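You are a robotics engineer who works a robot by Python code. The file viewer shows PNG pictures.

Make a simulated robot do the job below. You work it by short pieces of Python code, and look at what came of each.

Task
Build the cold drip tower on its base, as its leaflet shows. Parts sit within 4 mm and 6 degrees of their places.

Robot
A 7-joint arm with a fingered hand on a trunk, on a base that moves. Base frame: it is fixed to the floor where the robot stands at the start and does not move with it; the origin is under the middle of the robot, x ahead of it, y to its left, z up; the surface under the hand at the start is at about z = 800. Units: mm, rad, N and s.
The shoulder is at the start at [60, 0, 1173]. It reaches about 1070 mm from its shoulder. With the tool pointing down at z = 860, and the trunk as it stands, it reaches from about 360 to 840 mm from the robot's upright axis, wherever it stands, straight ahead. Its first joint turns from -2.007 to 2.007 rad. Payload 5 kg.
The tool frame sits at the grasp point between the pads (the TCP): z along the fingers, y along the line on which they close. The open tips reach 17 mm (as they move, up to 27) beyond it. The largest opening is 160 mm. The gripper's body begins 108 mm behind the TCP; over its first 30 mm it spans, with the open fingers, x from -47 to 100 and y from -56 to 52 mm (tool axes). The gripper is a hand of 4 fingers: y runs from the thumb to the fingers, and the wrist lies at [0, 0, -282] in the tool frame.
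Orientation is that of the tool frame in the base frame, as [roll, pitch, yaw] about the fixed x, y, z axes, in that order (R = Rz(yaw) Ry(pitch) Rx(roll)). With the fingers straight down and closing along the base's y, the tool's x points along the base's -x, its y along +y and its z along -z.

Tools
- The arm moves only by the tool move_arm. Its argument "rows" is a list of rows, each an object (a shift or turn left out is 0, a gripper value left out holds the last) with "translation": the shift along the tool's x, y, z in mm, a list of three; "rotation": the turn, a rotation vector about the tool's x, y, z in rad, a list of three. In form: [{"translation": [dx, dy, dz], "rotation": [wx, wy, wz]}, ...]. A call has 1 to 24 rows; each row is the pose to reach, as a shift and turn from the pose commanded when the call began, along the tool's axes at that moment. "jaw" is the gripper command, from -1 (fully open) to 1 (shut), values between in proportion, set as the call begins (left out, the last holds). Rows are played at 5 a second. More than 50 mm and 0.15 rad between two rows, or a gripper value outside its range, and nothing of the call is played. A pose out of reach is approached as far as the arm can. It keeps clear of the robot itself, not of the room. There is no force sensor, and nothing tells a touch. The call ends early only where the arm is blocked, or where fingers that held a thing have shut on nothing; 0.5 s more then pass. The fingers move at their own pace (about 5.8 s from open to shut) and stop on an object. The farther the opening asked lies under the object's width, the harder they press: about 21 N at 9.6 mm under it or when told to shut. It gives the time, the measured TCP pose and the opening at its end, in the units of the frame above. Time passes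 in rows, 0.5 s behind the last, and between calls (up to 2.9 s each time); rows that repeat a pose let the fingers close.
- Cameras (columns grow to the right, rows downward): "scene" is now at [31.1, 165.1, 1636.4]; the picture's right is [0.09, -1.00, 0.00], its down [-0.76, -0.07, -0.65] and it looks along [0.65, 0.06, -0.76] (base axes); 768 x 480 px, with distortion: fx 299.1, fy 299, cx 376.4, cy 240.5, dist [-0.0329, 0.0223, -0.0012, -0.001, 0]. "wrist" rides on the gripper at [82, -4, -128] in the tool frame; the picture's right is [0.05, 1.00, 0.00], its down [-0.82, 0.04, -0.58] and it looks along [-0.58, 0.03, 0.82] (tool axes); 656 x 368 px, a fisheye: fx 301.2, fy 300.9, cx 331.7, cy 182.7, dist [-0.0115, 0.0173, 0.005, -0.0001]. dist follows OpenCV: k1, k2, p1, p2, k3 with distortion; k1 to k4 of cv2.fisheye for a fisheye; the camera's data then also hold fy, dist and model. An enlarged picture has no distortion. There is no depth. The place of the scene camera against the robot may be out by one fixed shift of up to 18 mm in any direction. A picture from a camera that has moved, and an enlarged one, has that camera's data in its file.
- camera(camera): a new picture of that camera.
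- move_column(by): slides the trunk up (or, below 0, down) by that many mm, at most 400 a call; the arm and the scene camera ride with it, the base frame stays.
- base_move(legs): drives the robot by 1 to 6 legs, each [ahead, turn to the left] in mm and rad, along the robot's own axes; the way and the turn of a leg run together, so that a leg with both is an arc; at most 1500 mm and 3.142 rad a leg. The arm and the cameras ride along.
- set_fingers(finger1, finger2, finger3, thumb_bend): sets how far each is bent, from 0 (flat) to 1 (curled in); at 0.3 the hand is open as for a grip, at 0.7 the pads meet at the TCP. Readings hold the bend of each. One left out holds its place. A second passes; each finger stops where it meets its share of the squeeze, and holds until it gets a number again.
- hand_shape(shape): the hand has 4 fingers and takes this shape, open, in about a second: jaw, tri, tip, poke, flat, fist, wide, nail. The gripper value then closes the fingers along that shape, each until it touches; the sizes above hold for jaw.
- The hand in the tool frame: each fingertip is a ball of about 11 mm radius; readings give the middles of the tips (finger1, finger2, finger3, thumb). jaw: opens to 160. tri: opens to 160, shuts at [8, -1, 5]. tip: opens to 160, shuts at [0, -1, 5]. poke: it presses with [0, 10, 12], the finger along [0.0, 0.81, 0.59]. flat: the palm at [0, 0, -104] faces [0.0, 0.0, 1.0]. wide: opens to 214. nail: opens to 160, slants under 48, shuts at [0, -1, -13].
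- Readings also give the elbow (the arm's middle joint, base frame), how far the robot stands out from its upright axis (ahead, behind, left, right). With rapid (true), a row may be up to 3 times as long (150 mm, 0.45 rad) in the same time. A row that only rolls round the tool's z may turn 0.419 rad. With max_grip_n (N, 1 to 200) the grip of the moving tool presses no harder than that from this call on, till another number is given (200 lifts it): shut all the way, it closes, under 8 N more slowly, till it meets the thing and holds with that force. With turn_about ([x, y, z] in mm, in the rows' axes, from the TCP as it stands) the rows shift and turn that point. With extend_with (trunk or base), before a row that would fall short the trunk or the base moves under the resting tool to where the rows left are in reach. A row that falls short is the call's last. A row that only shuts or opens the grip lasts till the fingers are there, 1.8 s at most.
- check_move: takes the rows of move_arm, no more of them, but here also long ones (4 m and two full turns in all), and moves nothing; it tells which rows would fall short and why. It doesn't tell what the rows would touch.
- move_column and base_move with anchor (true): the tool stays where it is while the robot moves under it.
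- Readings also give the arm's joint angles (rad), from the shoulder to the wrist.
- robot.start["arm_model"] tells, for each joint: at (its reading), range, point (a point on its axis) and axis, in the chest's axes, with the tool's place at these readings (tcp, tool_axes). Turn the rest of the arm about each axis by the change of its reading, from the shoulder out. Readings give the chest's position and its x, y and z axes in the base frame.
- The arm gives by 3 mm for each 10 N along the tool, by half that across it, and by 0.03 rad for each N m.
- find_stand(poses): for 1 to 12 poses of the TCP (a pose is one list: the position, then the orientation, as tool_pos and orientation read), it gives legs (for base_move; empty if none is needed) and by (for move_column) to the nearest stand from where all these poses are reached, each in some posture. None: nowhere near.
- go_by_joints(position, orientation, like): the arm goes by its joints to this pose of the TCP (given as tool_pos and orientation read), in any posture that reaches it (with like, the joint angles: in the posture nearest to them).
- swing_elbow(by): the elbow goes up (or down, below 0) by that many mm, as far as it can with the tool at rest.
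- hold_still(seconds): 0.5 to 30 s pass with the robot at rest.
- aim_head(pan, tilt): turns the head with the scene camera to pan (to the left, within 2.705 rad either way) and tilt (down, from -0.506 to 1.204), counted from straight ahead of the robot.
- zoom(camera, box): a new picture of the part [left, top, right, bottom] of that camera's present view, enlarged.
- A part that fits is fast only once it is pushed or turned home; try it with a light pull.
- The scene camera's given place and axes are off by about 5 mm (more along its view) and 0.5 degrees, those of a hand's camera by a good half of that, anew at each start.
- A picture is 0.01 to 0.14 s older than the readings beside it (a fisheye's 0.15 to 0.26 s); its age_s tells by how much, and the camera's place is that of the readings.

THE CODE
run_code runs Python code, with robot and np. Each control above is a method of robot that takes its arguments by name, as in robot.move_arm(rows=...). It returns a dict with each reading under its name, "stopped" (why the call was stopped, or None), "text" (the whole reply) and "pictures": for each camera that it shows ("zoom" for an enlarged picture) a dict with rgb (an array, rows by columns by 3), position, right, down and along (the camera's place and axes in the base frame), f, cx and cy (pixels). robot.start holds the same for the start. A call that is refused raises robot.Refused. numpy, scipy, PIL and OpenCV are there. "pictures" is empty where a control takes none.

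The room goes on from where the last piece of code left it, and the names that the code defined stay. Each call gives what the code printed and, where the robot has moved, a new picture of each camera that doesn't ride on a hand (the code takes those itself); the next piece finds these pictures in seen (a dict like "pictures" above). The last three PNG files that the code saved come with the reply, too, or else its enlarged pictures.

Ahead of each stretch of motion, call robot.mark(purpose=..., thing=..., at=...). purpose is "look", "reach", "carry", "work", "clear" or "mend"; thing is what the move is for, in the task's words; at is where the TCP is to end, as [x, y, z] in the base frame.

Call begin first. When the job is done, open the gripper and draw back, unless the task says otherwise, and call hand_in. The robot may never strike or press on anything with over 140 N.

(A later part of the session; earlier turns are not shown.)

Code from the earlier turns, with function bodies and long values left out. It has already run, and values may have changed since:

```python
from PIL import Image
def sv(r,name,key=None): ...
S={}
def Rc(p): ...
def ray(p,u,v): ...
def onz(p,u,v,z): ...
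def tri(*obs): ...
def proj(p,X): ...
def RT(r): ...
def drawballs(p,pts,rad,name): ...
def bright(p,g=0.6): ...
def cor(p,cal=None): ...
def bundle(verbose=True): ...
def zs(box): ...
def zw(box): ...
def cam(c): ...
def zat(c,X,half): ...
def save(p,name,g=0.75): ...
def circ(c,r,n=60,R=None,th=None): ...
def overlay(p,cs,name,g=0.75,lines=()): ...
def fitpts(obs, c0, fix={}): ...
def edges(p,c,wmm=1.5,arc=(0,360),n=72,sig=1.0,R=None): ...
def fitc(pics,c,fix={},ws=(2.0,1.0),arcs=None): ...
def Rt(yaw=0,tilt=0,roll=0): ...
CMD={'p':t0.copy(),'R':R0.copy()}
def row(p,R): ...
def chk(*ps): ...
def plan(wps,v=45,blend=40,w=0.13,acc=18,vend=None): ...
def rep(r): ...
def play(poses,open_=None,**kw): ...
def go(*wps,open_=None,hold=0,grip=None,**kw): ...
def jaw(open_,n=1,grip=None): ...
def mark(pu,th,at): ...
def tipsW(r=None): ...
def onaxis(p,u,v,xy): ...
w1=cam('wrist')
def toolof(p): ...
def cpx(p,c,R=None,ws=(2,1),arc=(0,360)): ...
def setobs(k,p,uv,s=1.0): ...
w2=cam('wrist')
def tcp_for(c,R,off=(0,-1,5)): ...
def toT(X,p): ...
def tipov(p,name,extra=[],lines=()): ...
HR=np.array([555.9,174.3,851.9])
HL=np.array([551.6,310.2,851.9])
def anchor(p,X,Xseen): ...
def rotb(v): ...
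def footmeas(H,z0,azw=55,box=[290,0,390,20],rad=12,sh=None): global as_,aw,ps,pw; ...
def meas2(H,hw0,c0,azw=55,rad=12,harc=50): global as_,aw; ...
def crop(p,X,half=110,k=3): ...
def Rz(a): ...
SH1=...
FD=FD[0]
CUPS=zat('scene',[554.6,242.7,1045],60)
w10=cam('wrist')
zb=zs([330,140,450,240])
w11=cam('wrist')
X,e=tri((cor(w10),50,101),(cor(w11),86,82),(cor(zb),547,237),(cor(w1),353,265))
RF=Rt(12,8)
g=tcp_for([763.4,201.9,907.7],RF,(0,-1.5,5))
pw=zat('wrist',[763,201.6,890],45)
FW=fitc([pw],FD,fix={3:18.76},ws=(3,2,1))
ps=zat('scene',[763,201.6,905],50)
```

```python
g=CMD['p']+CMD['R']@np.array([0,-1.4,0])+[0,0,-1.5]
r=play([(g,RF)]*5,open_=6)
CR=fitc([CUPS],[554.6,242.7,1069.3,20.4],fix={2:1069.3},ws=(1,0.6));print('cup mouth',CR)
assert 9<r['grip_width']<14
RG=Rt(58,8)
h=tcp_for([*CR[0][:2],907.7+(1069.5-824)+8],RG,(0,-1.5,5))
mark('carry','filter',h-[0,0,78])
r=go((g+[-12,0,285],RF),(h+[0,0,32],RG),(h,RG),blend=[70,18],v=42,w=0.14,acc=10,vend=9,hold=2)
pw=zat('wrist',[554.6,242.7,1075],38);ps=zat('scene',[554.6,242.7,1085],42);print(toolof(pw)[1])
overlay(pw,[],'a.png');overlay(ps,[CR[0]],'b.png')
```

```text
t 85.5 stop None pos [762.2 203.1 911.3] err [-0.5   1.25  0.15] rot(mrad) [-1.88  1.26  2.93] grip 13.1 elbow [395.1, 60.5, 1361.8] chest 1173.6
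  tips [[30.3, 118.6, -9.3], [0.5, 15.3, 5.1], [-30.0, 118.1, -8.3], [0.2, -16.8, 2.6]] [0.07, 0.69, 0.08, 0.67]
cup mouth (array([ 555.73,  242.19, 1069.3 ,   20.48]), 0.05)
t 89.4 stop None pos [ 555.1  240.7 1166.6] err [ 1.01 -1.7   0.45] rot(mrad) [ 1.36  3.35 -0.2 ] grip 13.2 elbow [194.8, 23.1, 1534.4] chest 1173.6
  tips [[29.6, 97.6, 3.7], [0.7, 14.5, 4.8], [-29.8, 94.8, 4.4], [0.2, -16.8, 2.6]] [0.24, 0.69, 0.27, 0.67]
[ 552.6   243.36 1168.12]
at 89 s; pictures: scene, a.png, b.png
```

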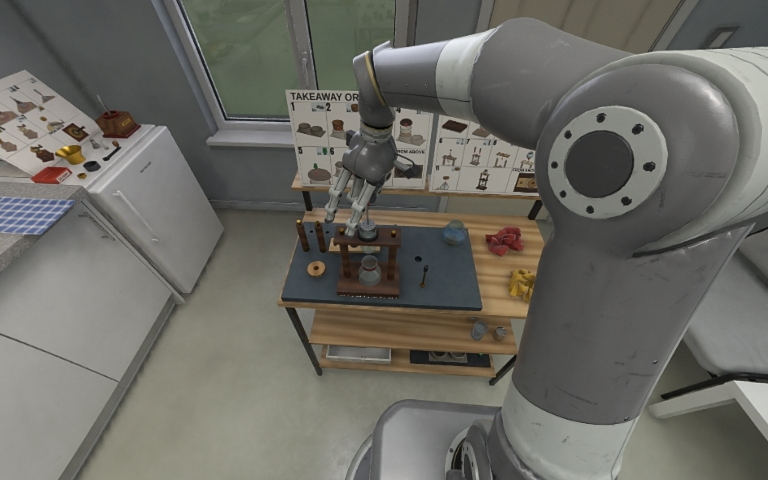

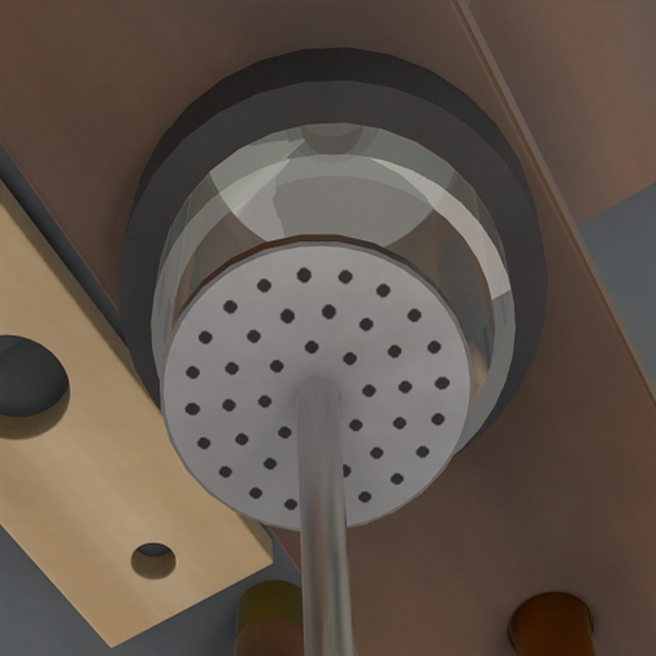

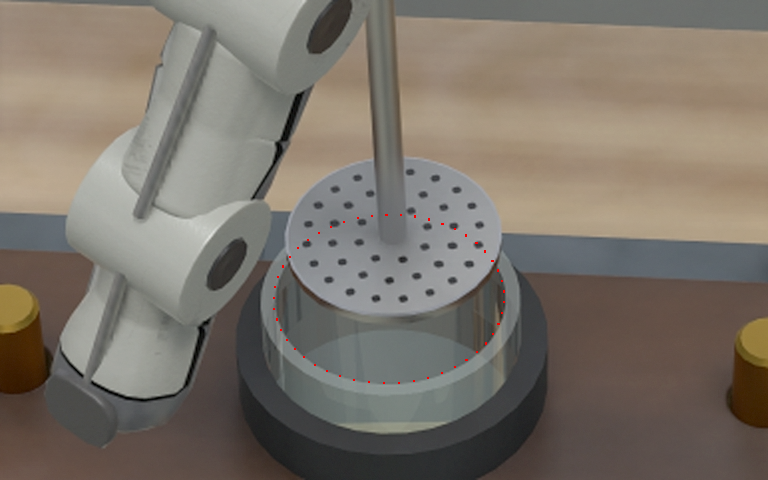

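```python
H=CR[0][:3]
hw=fitpts([(pw,[(151,320),(180,235),(245,175),(335,153),(425,175),(490,235),(515,320),(500,400)])],[*H,23.15],{2:H[2],3:23.15});print(hw)
aw=anchor(pw,H,hw[0][:3])
ow=(aw,[(161,390),(205,288),(315,242),(425,285),(471,385),(430,487),(205,487)]);os_=(ps,[(285,235),(315,183),(395,158),(470,180),(502,235),(470,293),(392,316),(318,293)])
cb=fitpts([ow,os_],[*H[:2],1081,18.8]);print(cb,cb[0][:3]-H)
cb=fitc([aw,ps],cb[0],ws=(0.6,));print(cb,cb[0][:3]-H)
# stem direction from both views
def plane(p,a,b):
    o,d1=ray(cor(p),*a);o,d2=ray(cor(p),*b);n=np.cross(d1,d2);return n/np.linalg.norm(n)
ax=np.cross(plane(aw,(318,395),(328,650)),plane(ps,(393,235),(380.5,5)));ax/=ax[2];print('stem',ax*100)
```

```text
(array([ 554.2 ,  244.05, 1069.3 ,   23.15]), 0.04)
(array([ 557.91,  241.53, 1083.27,   18.94]), 0.26) [ 2.18 -0.67 13.97]
(array([ 558.24,  241.66, 1082.83,   19.06]), 0.22) [ 2.5  -0.53 13.53]
stem [ -2.08   1.5  100.  ]
at 89 s; pictures: none, as the robot has not moved
```

```python
h2=CMD['p']+[-2.4,0.6,0];R1=CMD['R']
r=play([(h2+[0,0,-d],R1) for d in (2,6,10,14,19,22)])
pw=zat('wrist',[554.6,242.7,1070],38);ps=zat('scene',[554.6,242.7,1075],42);print(toolof(pw)[1])
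overlay(pw,[],'a.png');overlay(ps,[CR[0]],'b.png')
```

```text
t 91.0 stop None pos [ 551.4  245.  1143.2] err [-0.29  2.   -0.95] rot(mrad) [ 1.36  3.35 -0.2 ] grip 13.2 elbow [202.6, 22.0, 1533.9] chest 1173.6
  tips [[29.6, 97.6, 3.7], [0.7, 14.5, 4.8], [-29.8, 94.8, 4.4], [0.2, -16.8, 2.6]] [0.24, 0.69, 0.27, 0.67]
[ 550.49  246.78 1143.44]
at 91 s; pictures: scene, a.png, b.png
```

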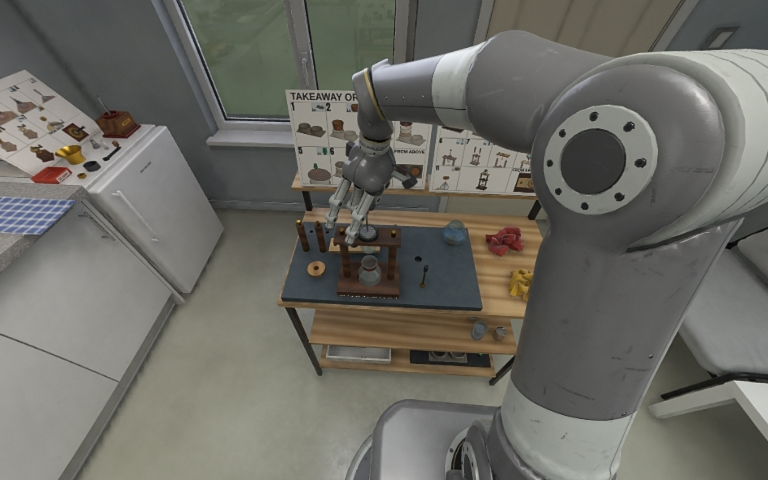

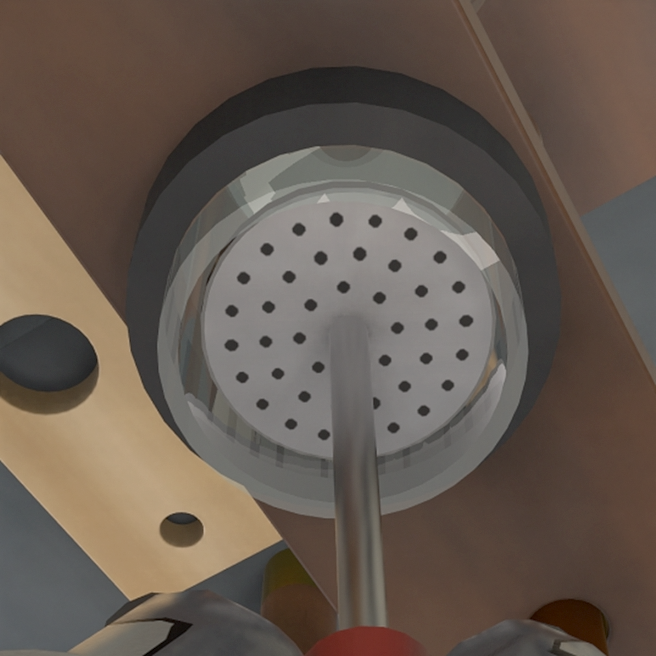

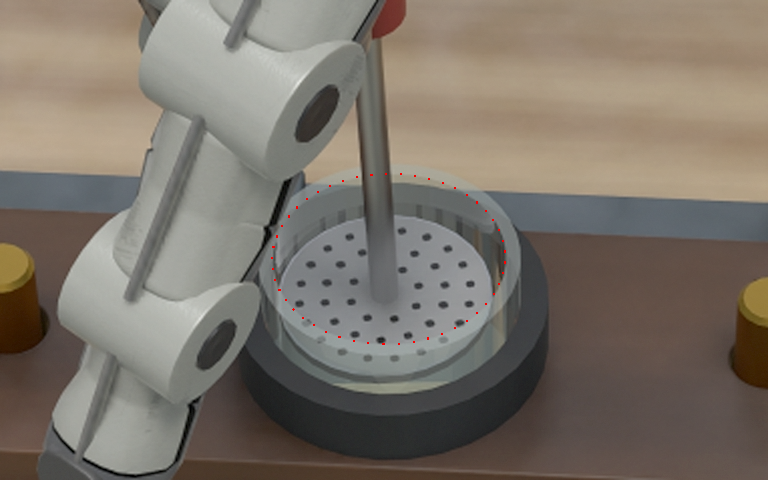

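```python
r=go(([h2[0]+1.0,h2[1]-1.3,1085.7],None),v=14,acc=8,vend=4.5)
ps=zat('scene',[554.6,242.7,1045],62);save(ps,'a.png')
pw=zat('wrist',[554.6,242.7,1065],42);save(pw,'b.png')
def handS(op,shape):
    S_=[]
    def cap(a,b,r,n=5): S_.extend([[*(np.array(a,float)*(1-t)+np.array(b,float)*t),r] for t in np.linspace(0,1,n)])
    y=op/2+11
    def fing(x,y,z=6):
        pip=(x,45+0.35*(y-20),-52);dip=(x,y+max(0,22-0.25*y),z-20)
        cap((x,38,-104),pip,14);cap(pip,dip,14);cap(dip,(x,y,z),12.5,3)
    fing(0,y)
    for x in(-30,30):
        if shape=='jaw': fing(x,y)
        else: fing(x,125,-14);fing(x,95,5)
    pip=(0,-(52+0.42*(y+2)),-50);dip=(0,-(y+2+max(0,22-0.25*y)),-18)
    cap((0,-42,-104),pip,18);cap(pip,dip,15);cap(dip,(0,-y-2,4),13,3)
    for x in(-25,25):
        for yy in(-28,28): cap((x,yy,-128),(x,yy,-150),30,2)
    cap((0,0,-180),(0,0,-282),48);cap((-50,0,-175),(-50,0,-205),20,2)
    cap((86,-4,-132),(50,-4,-160),22,3)
    return np.array(S_)
OB={'ledge':('b',[812,-700,962],[1000,560,984]),'leaf':('b',[830,-700,984],[1000,560,1400]),'tower':('b',[522,154,1036],[588,332,1048]),
    'pR':('c',556,174.4,12,852,1064),'pL':('c',552,310.6,12,852,1064),'cup':('c',555,242.5,28,990,1070),'knob':('c',555,242.5,7,1070,1088),
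    'S1':('c',668.3,477.3,12,824,963),'S2':('c',670,417.2,12,824,963),'valve':('c',554.3,72.4,8,824,928),'bulb':('c',753,-36,45,824,904),'base':('b',[490,145,824],[617,340,852])}
def clear(poses,op,shape,skip=(),extra=None):
    Hs=handS(op,shape)
    if extra is not None: Hs=np.vstack([Hs,extra])
    out={}
    for i,(p,R) in enumerate(poses):
        X=Hs[:,:3]@R.T+p
        for k,o in OB.items():
            if k in skip: continue
            if o[0]=='b': d=np.linalg.norm(np.maximum(0,np.maximum(np.array(o[1])-X,X-np.array(o[2]))),axis=1)
            else: d=np.hypot(np.maximum(0,np.hypot(X[:,0]-o[1],X[:,1]-o[2])-o[3]),np.maximum(0,np.maximum(o[4]-X[:,2],X[:,2]-o[5])))
            m=round(float((d-Hs[:,3]).min()))
            if k not in out or m<out[k][0]: out[k]=(m,i)
    return {k:v for k,v in out.items() if v[0]<60}
RS=Rt(-45,15)
S2=np.array([669.8,416.6]);S1=np.array([668.2,476.5])
g=tcp_for([*S2,932],RS,(0,-1.7,5))
p0=CMD['p'].copy()
path=[(p0,CMD['R'])]+plan([(p0+[0,0,50],CMD['R']),([g[0],g[1],1130],Rt(-38,14)),(g+[0,0,120],RS),(g+[0,0,45],RS)],blend=[22,35,10],v=40,w=0.145,acc=8,vend=12)
print(len(path),clear(path[3:],46,'tip'),clear([(g,RS)],46,'tip'),chk(*path[3::3],(g,RS)))
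```

```text
t 92.7 stop None pos [ 551.8  242.3 1087. ] err [-0.89  0.6   1.3 ] rot(mrad) [ 1.36  3.35 -0.2 ] grip 13.2 elbow [224.2, 24.7, 1527.2] chest 1173.7
  tips [[29.6, 97.6, 3.7], [0.7, 14.5, 4.8], [-29.8, 94.8, 4.4], [0.2, -16.8, 2.6]] [0.24, 0.69, 0.27, 0.67]
22 {'ledge': (28, 18), 'leaf': (41, 15), 'tower': (37, 17), 'pL': (52, 3), 'cup': (37, 0), 'knob': (29, 0), 'S1': (23, 18), 'S2': (14, 18)} {'ledge': (23, 0), 'leaf': (44, 0), 'tower': (54, 0), 'S1': (10, 0), 'S2': (10, 0)} every row is in reach
fingertips at the last pose, as now bent (base frame): [[719.0, 508.0, 925.0], [681.0, 428.0, 932.0], [758.0, 465.0, 941.0], [659.0, 406.0, 934.0]]
at 93 s; pictures: scene, a.png, b.png
```

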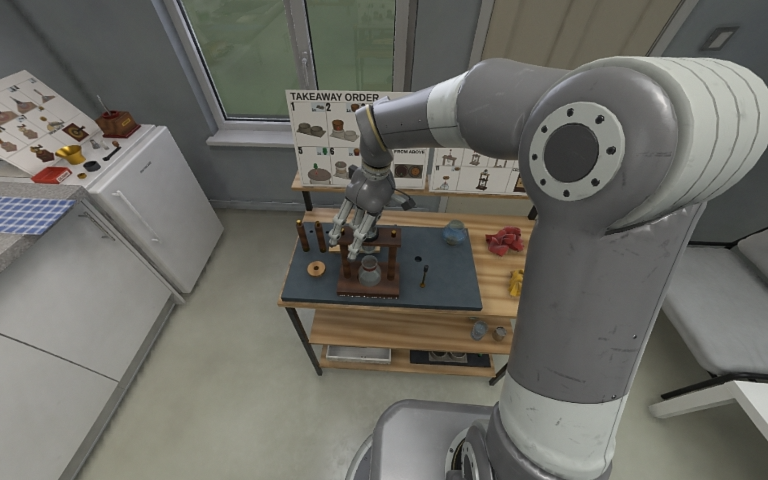

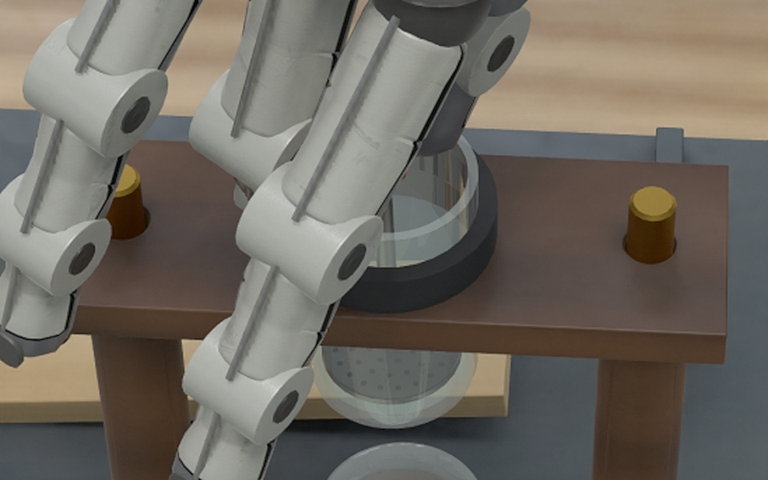

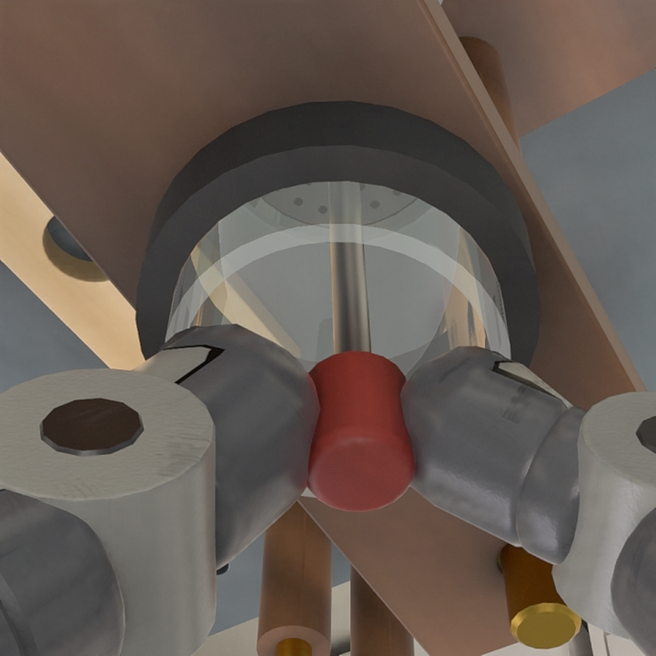

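```python
mark('clear','filter',p0+[0,0,50])
r=jaw(24)
mark('reach','short post',g)
r=play(path[1:]+[path[-1]],open_=46)
pw=zat('wrist',[*S2,945],42);print(toolof(pw)[1])
c=fitc([pw],[*S2,947.5,12],fix={3:12},ws=(4,2.5,1.5,1));print(c,toT(c[0][:3],pw))
tipov(pw,'a.png',[c[0]])
T2=zat('scene',[554.6,242.7,1045],62);overlay(T2,[[555.3,242.4,1001,18.8],[555.3,242.4,1087,6]],'b.png')
```

```text
t 94.1 stop None pos [ 552.3  242.2 1088. ] err [-0.39  0.5   2.3 ] rot(mrad) [ 1.36  3.35 -0.2 ] grip 23.6 elbow [222.6, 24.5, 1524.7] chest 1173.6
  tips [[29.6, 97.6, 3.7], [0.6, 16.8, 4.2], [-29.8, 94.8, 4.4], [1.0, -21.8, 1.7]] [0.24, 0.68, 0.27, 0.64]
t 98.7 stop None pos [671.5 419.7 981. ] err [ 1.41  0.98 -0.83] rot(mrad) [2.28 3.09 0.65] grip 46.6 elbow [328.3, 222.4, 1348.5] chest 1173.6
  tips [[30.0, 122.4, -13.6], [0.1, 34.1, 6.0], [-29.7, 124.1, -14.9], [0.0, -36.3, 4.6]] [0.02, 0.58, 0.02, 0.59]
[670.49 416.67 980.13]
(array([667.9 , 413.55, 948.47,  12.  ]), 0.04) [ 7.78 -4.01 30.7 ]
at 99 s; pictures: scene, a.png, b.png
```

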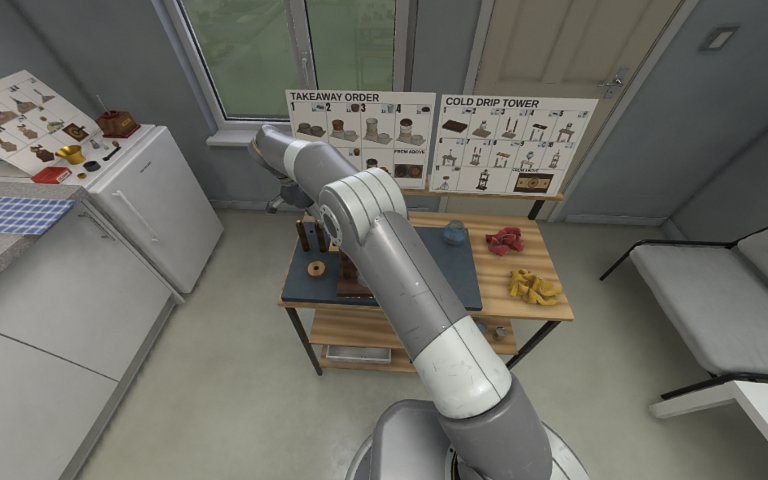

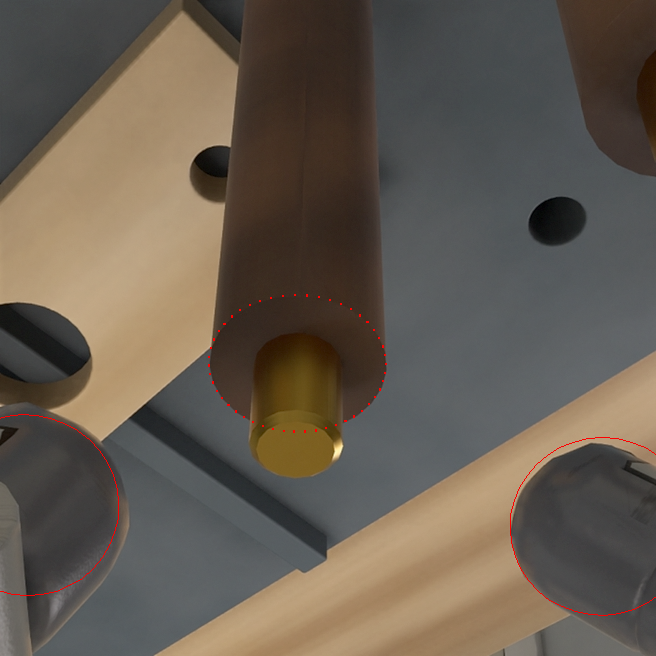

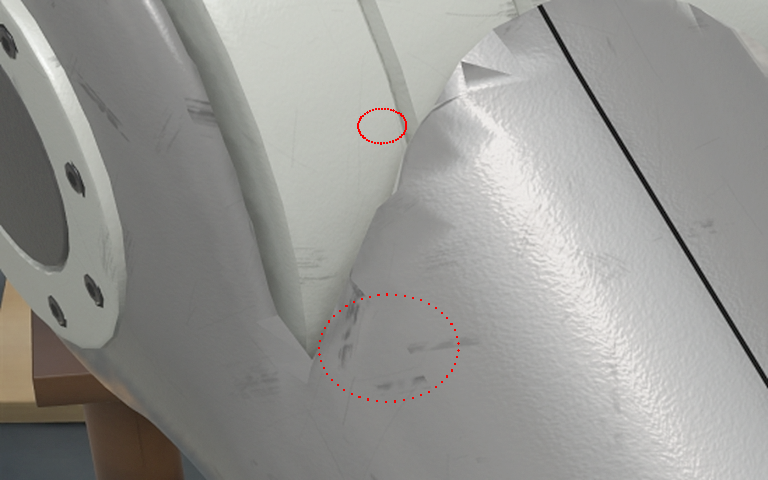

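```python
g=g+[-2.4,-1.4,0.5]
r=go((g,None),open_=38,v=18,acc=9)
r=jaw(12)
assert 18<r['grip_width']<24
GS=g.copy()
PRc=np.array([556.8,174.5,1063.5]);PLc=np.array([552.8,311.0,1063.5])
RS2=Rt(-58,15)
h=tcp_for([*PRc[:2],932.5+(1063.5-824)+9],RS2,(0,-1.2,5))
mark('carry','short post',h-[0,0,25])
path=plan([(g+[0,0,200],RS),([640,290,1245],RS),(h+[0,0,60],RS2),(h,RS2)],blend=[60,60,25],v=44,w=0.14,acc=11,vend=9)
held=[[*(RS.T@np.array([0,0,-dz])+[0,-1,5]),13] for dz in range(0,100,12)]
cl=clear(path[1:],24,'tip',skip=['S2'],extra=held);print(len(path),cl)
assert all(v[0]>8 for v in cl.values())
del OB['S2']
r=play(path+[path[-1]]*2)
pw=zat('wrist',PRc,40);ps=zat('scene',PRc+[0,0,10],35);print(toolof(pw)[1])
overlay(pw,[],'a.png');overlay(ps,[[*PRc,5]],'b.png')
```

```text
t 103.8 stop None pos [666.6 417.6 935.6] err [-1.09  0.28 -1.73] rot(mrad) [2.96 2.41 1.91] grip 36.8 elbow [332.4, 221.6, 1335.5] chest 1173.6
  tips [[30.0, 124.6, -14.5], [-0.3, 28.2, 6.3], [-29.8, 122.1, -11.6], [0.3, -32.0, 4.1]] [0.02, 0.61, 0.03, 0.6]
t 104.9 stop None pos [666.8 417.5 935.5] err [-0.89  0.18 -1.83] rot(mrad) [2.38 1.58 2.96] grip 20.4 elbow [332.4, 221.6, 1335.5] chest 1173.6
  tips [[30.8, 113.1, -6.0], [0.1, 19.0, 4.4], [-29.9, 106.9, -1.0], [-0.1, -21.5, 3.8]] [0.12, 0.66, 0.15, 0.65]
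17 {'ledge': (25, 0), 'leaf': (43, 0), 'tower': (24, 15), 'pR': (8, 15), 'cup': (30, 15), 'knob': (48, 14), 'S1': (16, 0)}
Traceback (most recent call last):
  File "code61", line 14, in <module>
    assert all(v[0]>8 for v in cl.values())
           ~~~^^^^^^^^^^^^^^^^^^^^^^^^^^^^^
AssertionError
at 105 s; pictures: scene
```

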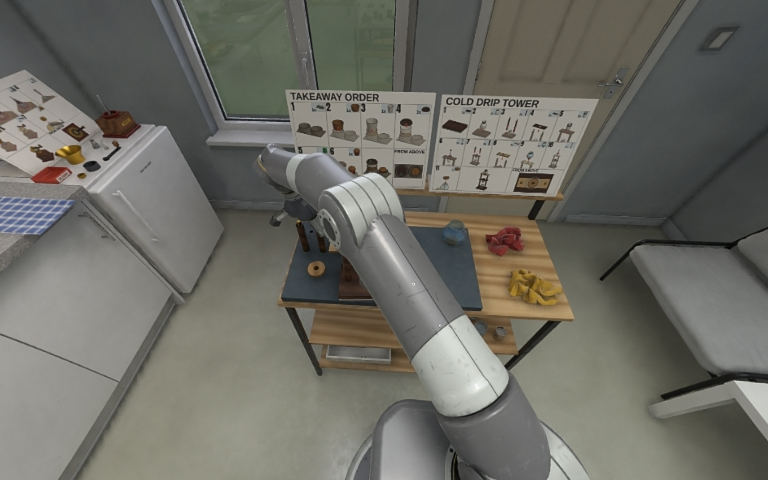

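```python
del OB['S2']
r=play(path+[path[-1]]*2)
pw=zat('wrist',PRc,40);ps=zat('scene',PRc+[0,0,10],35);print(toolof(pw)[1])
overlay(pw,[],'a.png');overlay(ps,[[*PRc,5]],'b.png')
T2=zat('scene',[554.6,242.7,1045],62);overlay(T2,[[555.3,242.4,1001,18.8],[555.3,242.4,1087,6]],'c.png')
```

```text
t 111.8 stop None pos [ 555.9  176.5 1184.5] err [-1.23  0.27 -1.33] rot(mrad) [-6.09  3.69  0.98] grip 19.8 elbow [173.7, 64.3, 1541.0] chest 1173.6
  tips [[29.9, 94.8, 4.6], [-0.6, 18.6, 4.9], [-29.7, 102.9, 1.1], [0.3, -22.4, 2.7]] [0.27, 0.66, 0.18, 0.65]
[ 553.58  175.59 1186.2 ]
at 113 s; pictures: scene, a.png, b.png, c.png
```

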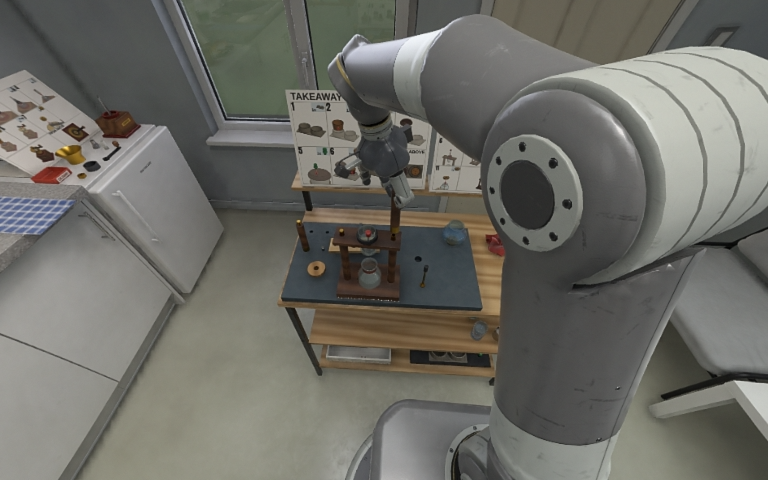

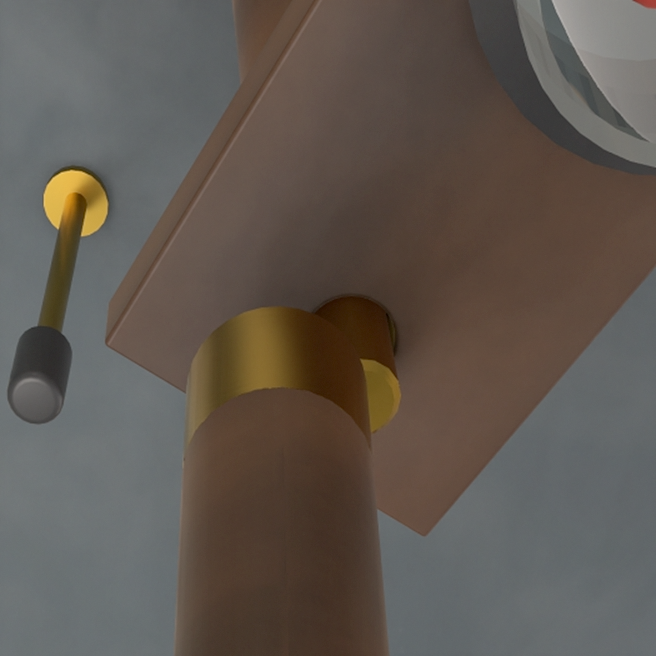

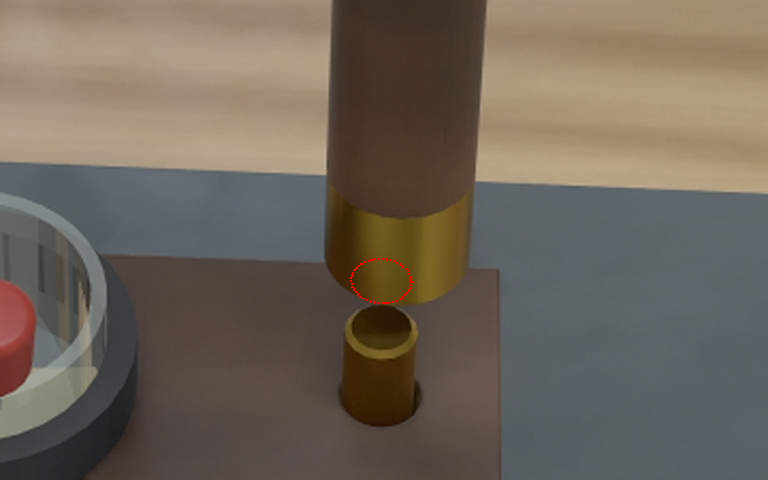

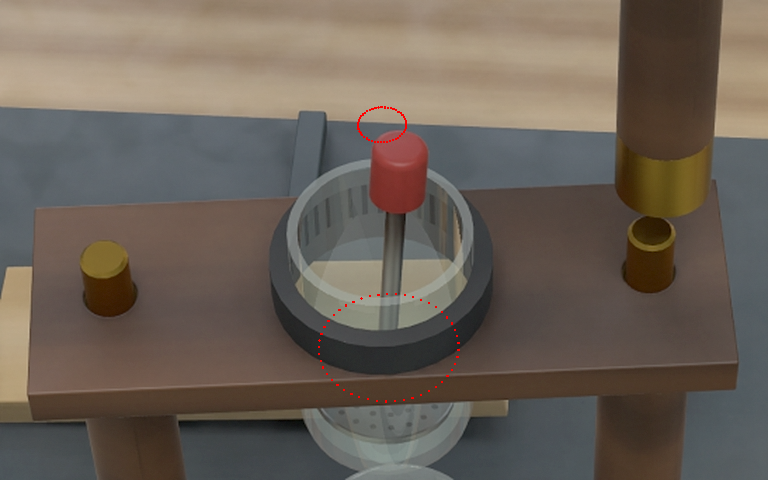

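```python
ims=[]
for i in range(8):
    rr=robot.zoom(camera='scene',box=[318.,215.,418.,305.]);p=rr['pictures']['zoom'];p['cam']='s'
    ims.append(np.array(overlay(p,[[*PRc,5],[*PLc,5],[*HR,12],[*HL,12]],None))[:,160:620]);print(rr['text'],rr.get('clock'))
Image.fromarray(np.vstack([np.hstack(ims[:4]),np.hstack(ims[4:])])).save('a.png')
```

```text
5.32 times; it has an f, cx and cy of its own None
5.32 times; it has an f, cx and cy of its own None
5.32 times; it has an f, cx and cy of its own None
5.32 times; it has an f, cx and cy of its own None
5.32 times; it has an f, cx and cy of its own None
5.32 times; it has an f, cx and cy of its own None
5.32 times; it has an f, cx and cy of its own None
5.32 times; it has an f, cx and cy of its own None
at 117 s; pictures: a.png
```

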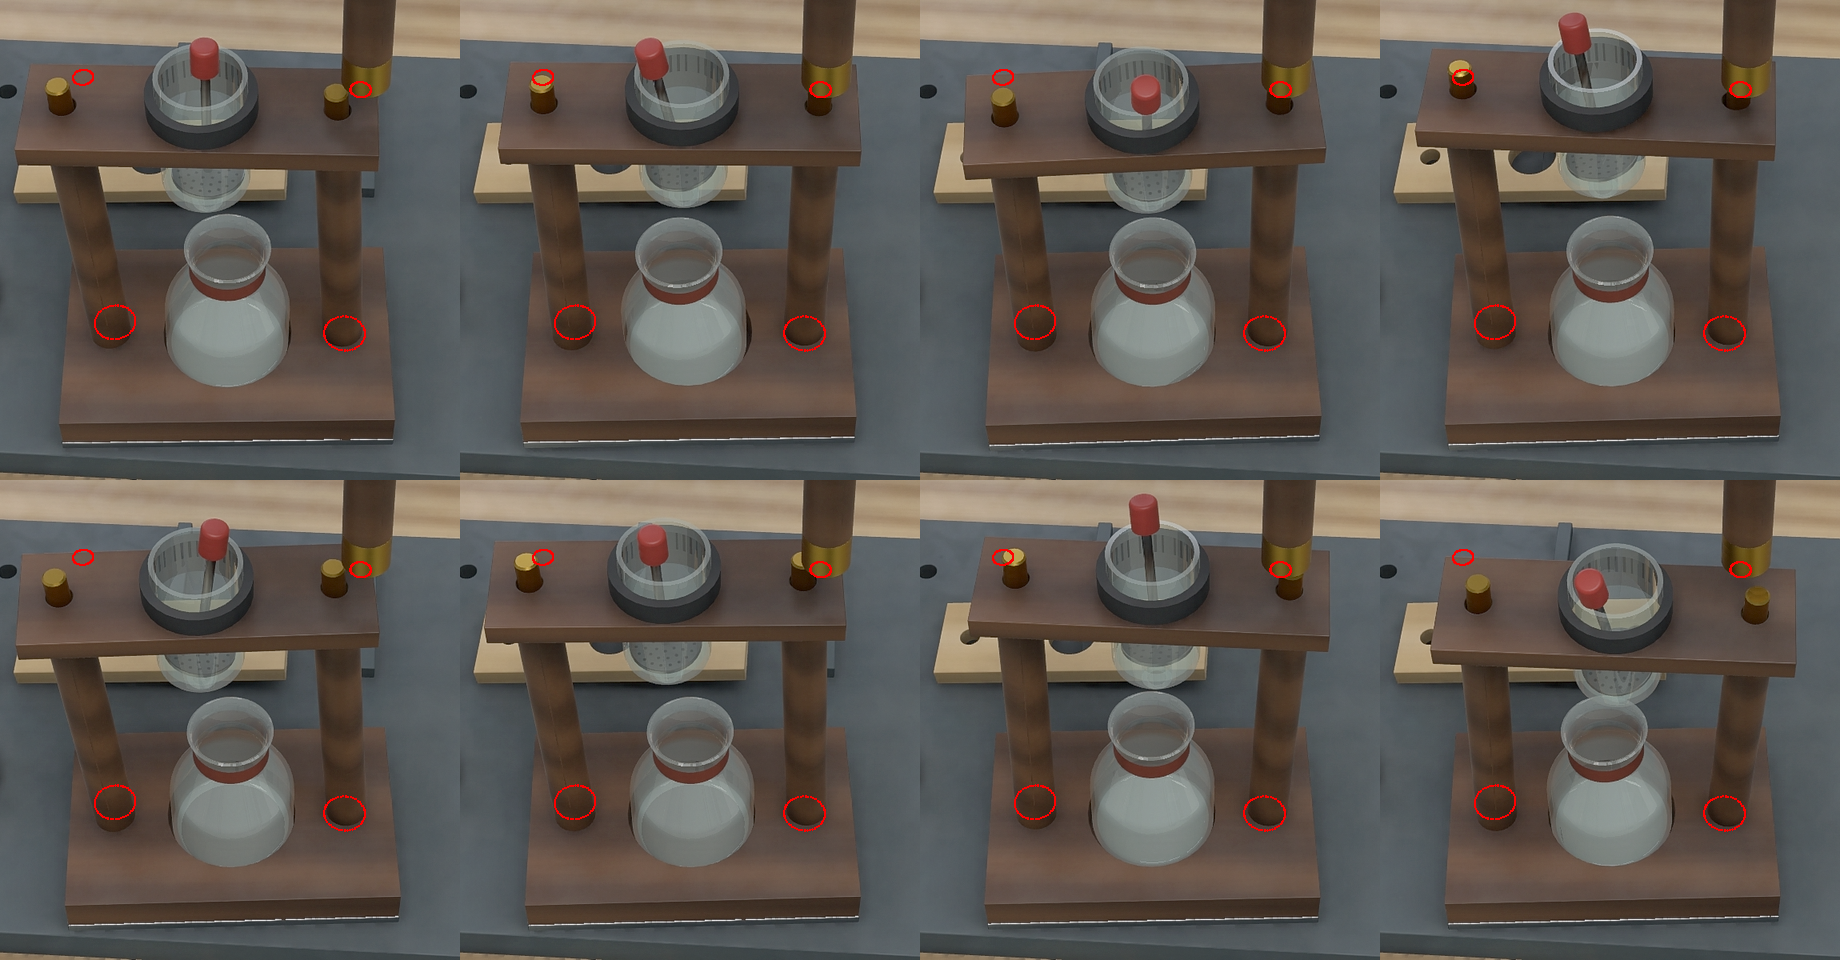

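```python
mark('mend','short post',GS)
r=go((h+[0,0,60],RS2),([640,290,1245],RS),(GS+[0,0,200],RS),(GS+[0,0,-0.3],RS),blend=[25,60,60],v=48,w=0.14,acc=20,vend=9)
r=jaw(42)
RC=Rt(-90)
t=tcp_for([551,242,1043.5],RC,(0,-1.3,5))
mark('mend','dark shelf',t)
r=go((GS+[0,0,70],RS),v=40,acc=20,vend=40)
r=go(([GS[0],GS[1],1150],RS),([t[0],t[1],1150],RC),open_=125,blend=45,v=46,w=0.145,acc=25,vend=20)
r=go((t,RC),v=30,acc=16,vend=12)
r=jaw(51,n=12)
def film(n=4,box=[318.,215.,418.,305.],cs=[],name='a.png',c=(130,650)):
    ims=[];ps_=[]
    for i in range(n):
        p=zs(box);ps_.append(p);ims.append(np.array(overlay(p,cs,None))[:,c[0]:c[1]])
    Image.fromarray(np.hstack(ims)).save(name);return ps_
F=film(3,cs=[[*PRc,5],[*PLc,5],[*HR,12],[*HL,12]])
ws=[zw([250,70,420,260]) for i in range(2)];Image.fromarray(np.hstack([bright(w)['rgb'] for w in ws])).save('b.png')
```

```text
t 120.2 stop None pos [665.4 417.4 939.3] err [-2.29  0.08  2.27] rot(mrad) [ 3.73 -1.19 -1.27] grip 20.4 elbow [332.7, 222.6, 1339.4] chest 1172.6
  tips [[29.9, 94.8, 4.6], [0.1, 18.0, 6.0], [-29.8, 103.5, 1.7], [0.3, -22.4, 2.7]] [0.27, 0.66, 0.18, 0.65]
t 121.7 stop None pos [666.4 416.8 936.1] err [-1.29 -0.52 -0.93] rot(mrad) [ 3.04 -0.49  3.47] grip 43.4 elbow [331.8, 224.2, 1338.0] chest 1172.6
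  tips [[30.8, 122.5, -14.3], [0.2, 31.5, 5.8], [-30.0, 121.5, -12.4], [0.0, -33.5, 3.8]] [0.02, 0.59, 0.03, 0.59]
t 122.8 stop None pos [ 666.9  418.2 1007.4] err [-0.79  0.88  0.07] rot(mrad) [ 5.83 -0.44  3.99] grip 41.9 elbow [321.8, 215.2, 1363.6] chest 1174.2
  tips [[29.7, 125.2, -14.8], [0.2, 31.5, 5.8], [-30.3, 118.1, -9.6], [0.0, -33.5, 3.8]] [0.01, 0.59, 0.05, 0.6]
t 125.5 stop None pos [ 554.7  242.4 1150.8] err [2.4 0.4 0.8] rot(mrad) [ 1.   -5.59  0.2 ] grip 125.6 elbow [203.8, 79.5, 1528.1] chest 1174.2
  tips [[29.7, 125.2, -14.8], [-0.3, 73.1, 7.1], [-30.3, 118.1, -9.6], [0.5, -75.3, 4.1]] [0.01, 0.39, 0.05, 0.39]
t 127.1 stop None pos [ 551.1  242.  1049.5] err [-1.2  0.   1. ] rot(mrad) [-3.   -3.59  1.21] grip 125.6 elbow [234.9, 94.2, 1509.1] chest 1174.2
  tips [[29.7, 125.2, -14.8], [-0.3, 73.1, 7.1], [-30.3, 118.1, -9.6], [0.5, -75.3, 4.1]] [0.01, 0.39, 0.05, 0.39]
t 131.1 stop None pos [ 551.5  242.2 1049.5] err [-0.8  0.2  1. ] rot(mrad) [-1.   -5.59  1.21] grip 54.7 elbow [234.9, 94.2, 1509.1] chest 1174.2
  tips [[29.9, 95.3, 4.4], [0.6, 32.8, 6.3], [-29.8, 98.2, 3.6], [-0.5, -45.0, 4.6]] [0.26, 0.59, 0.24, 0.54]
at 131 s; pictures: scene, a.png, b.png
```

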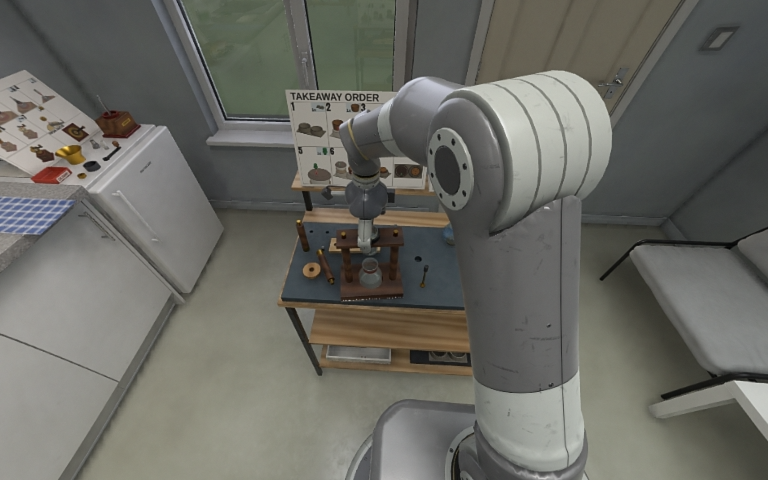

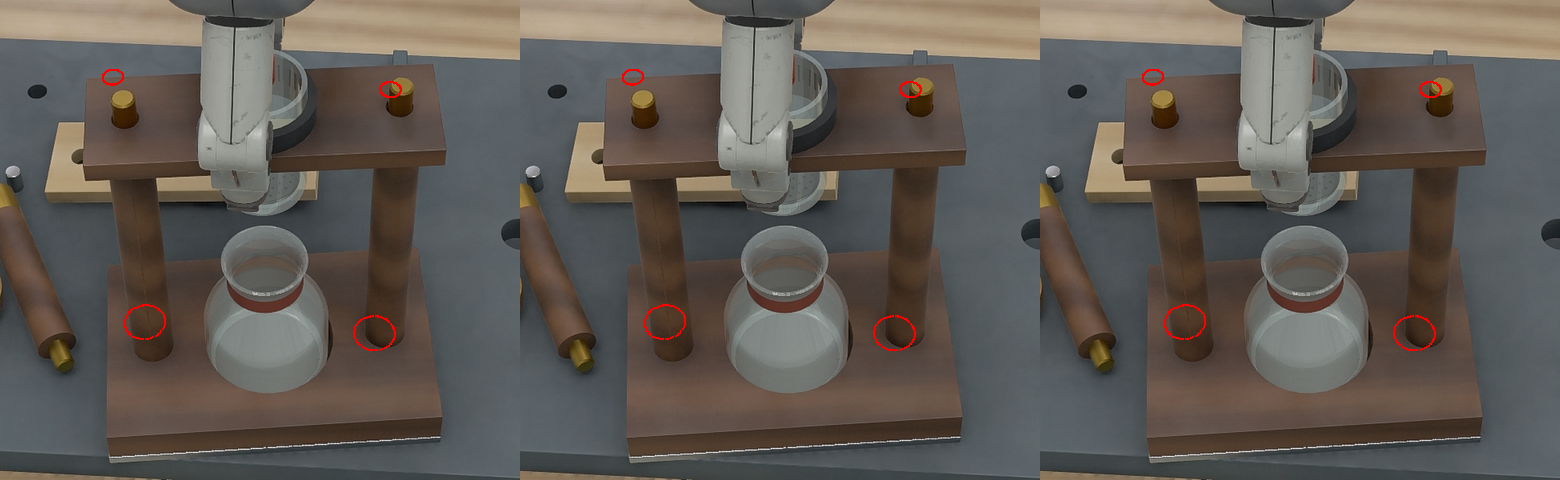

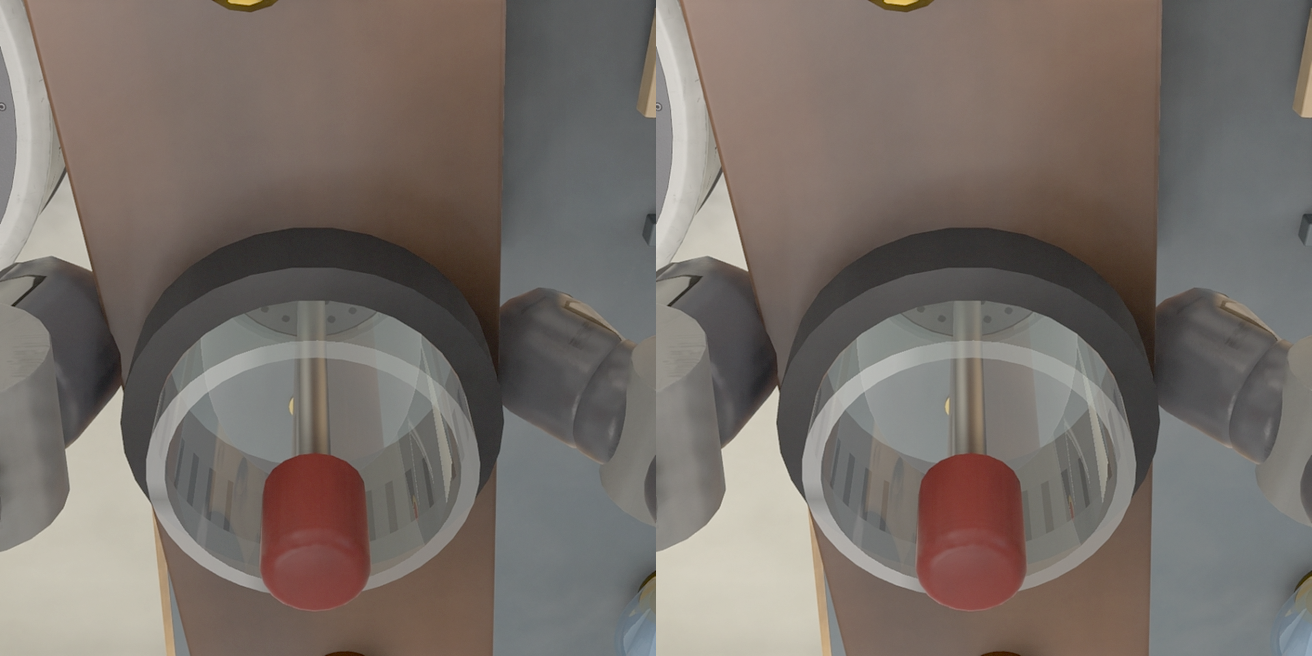

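```python
pb=zat('scene',[545,238,852],75);save(pb,'a.png',0.6)
pt=zat('scene',[547,238,1050],62);save(pt,'b.png')
pl=zat('scene',[600,410,835],80);save(pl,'c.png')
```

```text
at 131 s; pictures: a.png, b.png, c.png
```

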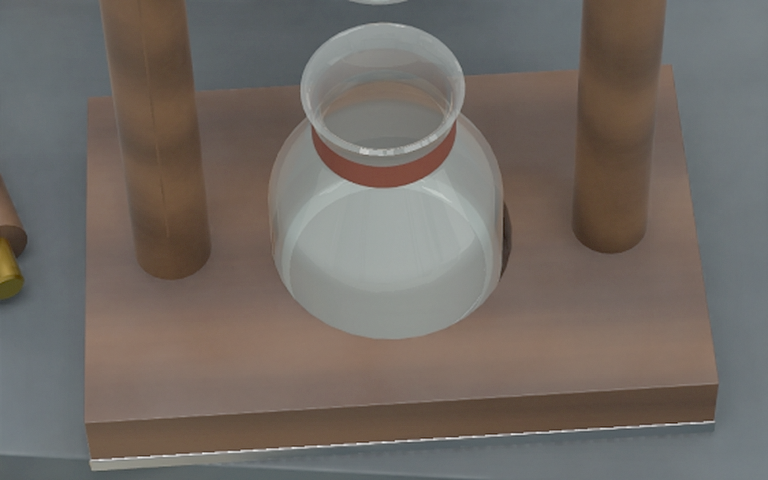

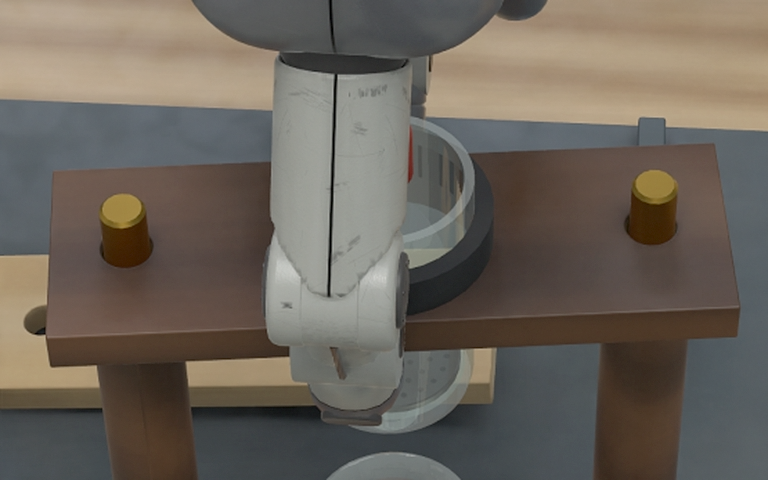

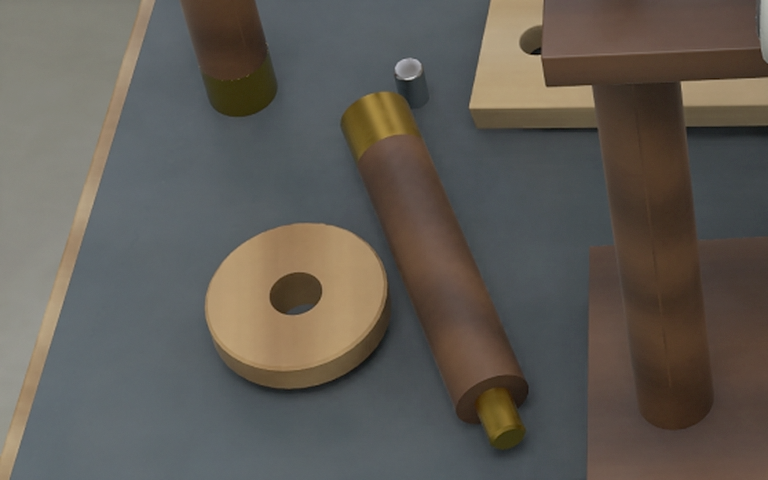

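```python
q=cor(pb)
C=np.array([onz(q,*uv,851.9) for uv in [(89,98),(672,64),(718,383),(85,422)]]);print(C,C.mean(0))
fl=fitpts([(pb,[(135,250),(146,270),(172,279),(200,269),(211,247)])],[540,305,851.9,12],{2:851.9,3:11.9});fr=fitpts([(pb,[(572,222),(583,244),(610,253),(637,243),(647,222)])],[551,170,851.9,12],{2:851.9,3:11.9});print('feet',fl,fr)
q=cor(pt);tl=onz(q,122.5,208,1063.7);tr=onz(q,654.5,184.5,1063.7);print('tops',tl,tr)
print('earlier tops',onz(cor(SH1),114,189,1063.7),onz(cor(SH1),649.5,213,1063.7),'earlier feet',HL,HR)
print('lean',tl-fl[0][:3],tr-fr[0][:3])
print('carafe',fitc([pb],[*onz(cor(pb),383,90,928.5),24.1],fix={2:928.5}))
print('mat edge',onz(cor(pb),40,455,824),onz(cor(pb),400,470,824))
```

```text
[[590.62 338.41 851.9 ]
 [621.12 151.43 851.9 ]
 [503.09 132.99 851.9 ]
 [473.04 319.91 851.9 ]] [546.97 235.68 851.9 ]
feet (array([536.72, 302.88, 851.9 ,  11.9 ]), 0.02) (array([558.25, 168.68, 851.9 ,  11.9 ]), 0.01)
tops [ 539.64  303.89 1063.7 ] [ 559.91  169.29 1063.7 ]
earlier tops [ 552.92  311.1  1063.7 ] [ 556.86  174.38 1063.7 ] earlier feet [551.6 310.2 851.9] [555.9 174.3 851.9]
lean [  2.92   1.01 211.8 ] [  1.66   0.61 211.8 ]
carafe (array([547.28, 237.63, 928.5 ,  24.03]), 0.04)
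mat edge [476.26 336.86 824.  ] [480.93 226.96 824.  ]
at 131 s; pictures: none, as the robot has not moved
```

```python
r=go((CMD['p']+[-1.2,-0.3,0],None),v=0.7,acc=1)
mark('clear','dark shelf',CMD['p'])
r=jaw(84,n=1)
F=film(3,cs=[[*fl[0][:2]+[1.1,.5],1063.7,5],[*fr[0][:2]+[1.1,.5],1063.7,5]])
print(robot.camera(camera='scene')['text'])
q=cor(pl)
e_pin=onz(q,507,437,836);e_wood=onz(q,492,399,836);e_f=onz(q,373,110,836);print('post',e_pin,e_wood,e_f,np.linalg.norm(e_f-e_wood))
LID=fitc([pl],[*onz(q,296,293,842),8.4],fix={2:842});print('lid',LID,fitc([pl],[*onz(q,296,293,841),29],fix={2:841}))
print('peg',onz(q,414,98,824),'light NL',onz(q,470,108,836.3),'S1',onz(q,243,91,824))
```

```text
t 131.7 stop None pos [ 550.6  242.2 1049.4] err [-0.5  0.5  0.9] rot(mrad) [-1.   -5.59  1.21] grip 54.7 elbow [231.9, 93.2, 1510.1] chest 1174.2
  tips [[29.9, 95.3, 4.4], [0.6, 32.8, 6.3], [-29.8, 98.2, 3.6], [-0.5, -45.0, 4.6]] [0.26, 0.59, 0.24, 0.54]
t 133.1 stop None pos [ 550.6  242.3 1049.4] err [-0.5  0.6  0.9] rot(mrad) [-1.   -5.59  1.21] grip 83.9 elbow [231.9, 93.2, 1510.1] chest 1174.2
  tips [[29.2, 124.3, -13.8], [0.9, 52.9, 7.2], [-30.3, 114.1, -6.4], [0.2, -55.1, 3.8]] [0.02, 0.49, 0.09, 0.49]
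taken
post [527.57 355.69 836.  ] [541.01 362.97 836.  ] [652.31 424.97 836.  ] 127.41073518192009
lid (array([571.35, 431.88, 842.  ,   8.39]), 0.04) (array([571.25, 431.9 , 841.  ,  28.9 ]), 0.04)
peg [668.14 415.74 824.  ] light NL [655.88 392.26 836.3 ] S1 [665.92 475.36 824.  ]
at 133 s; pictures: scene, a.png
```

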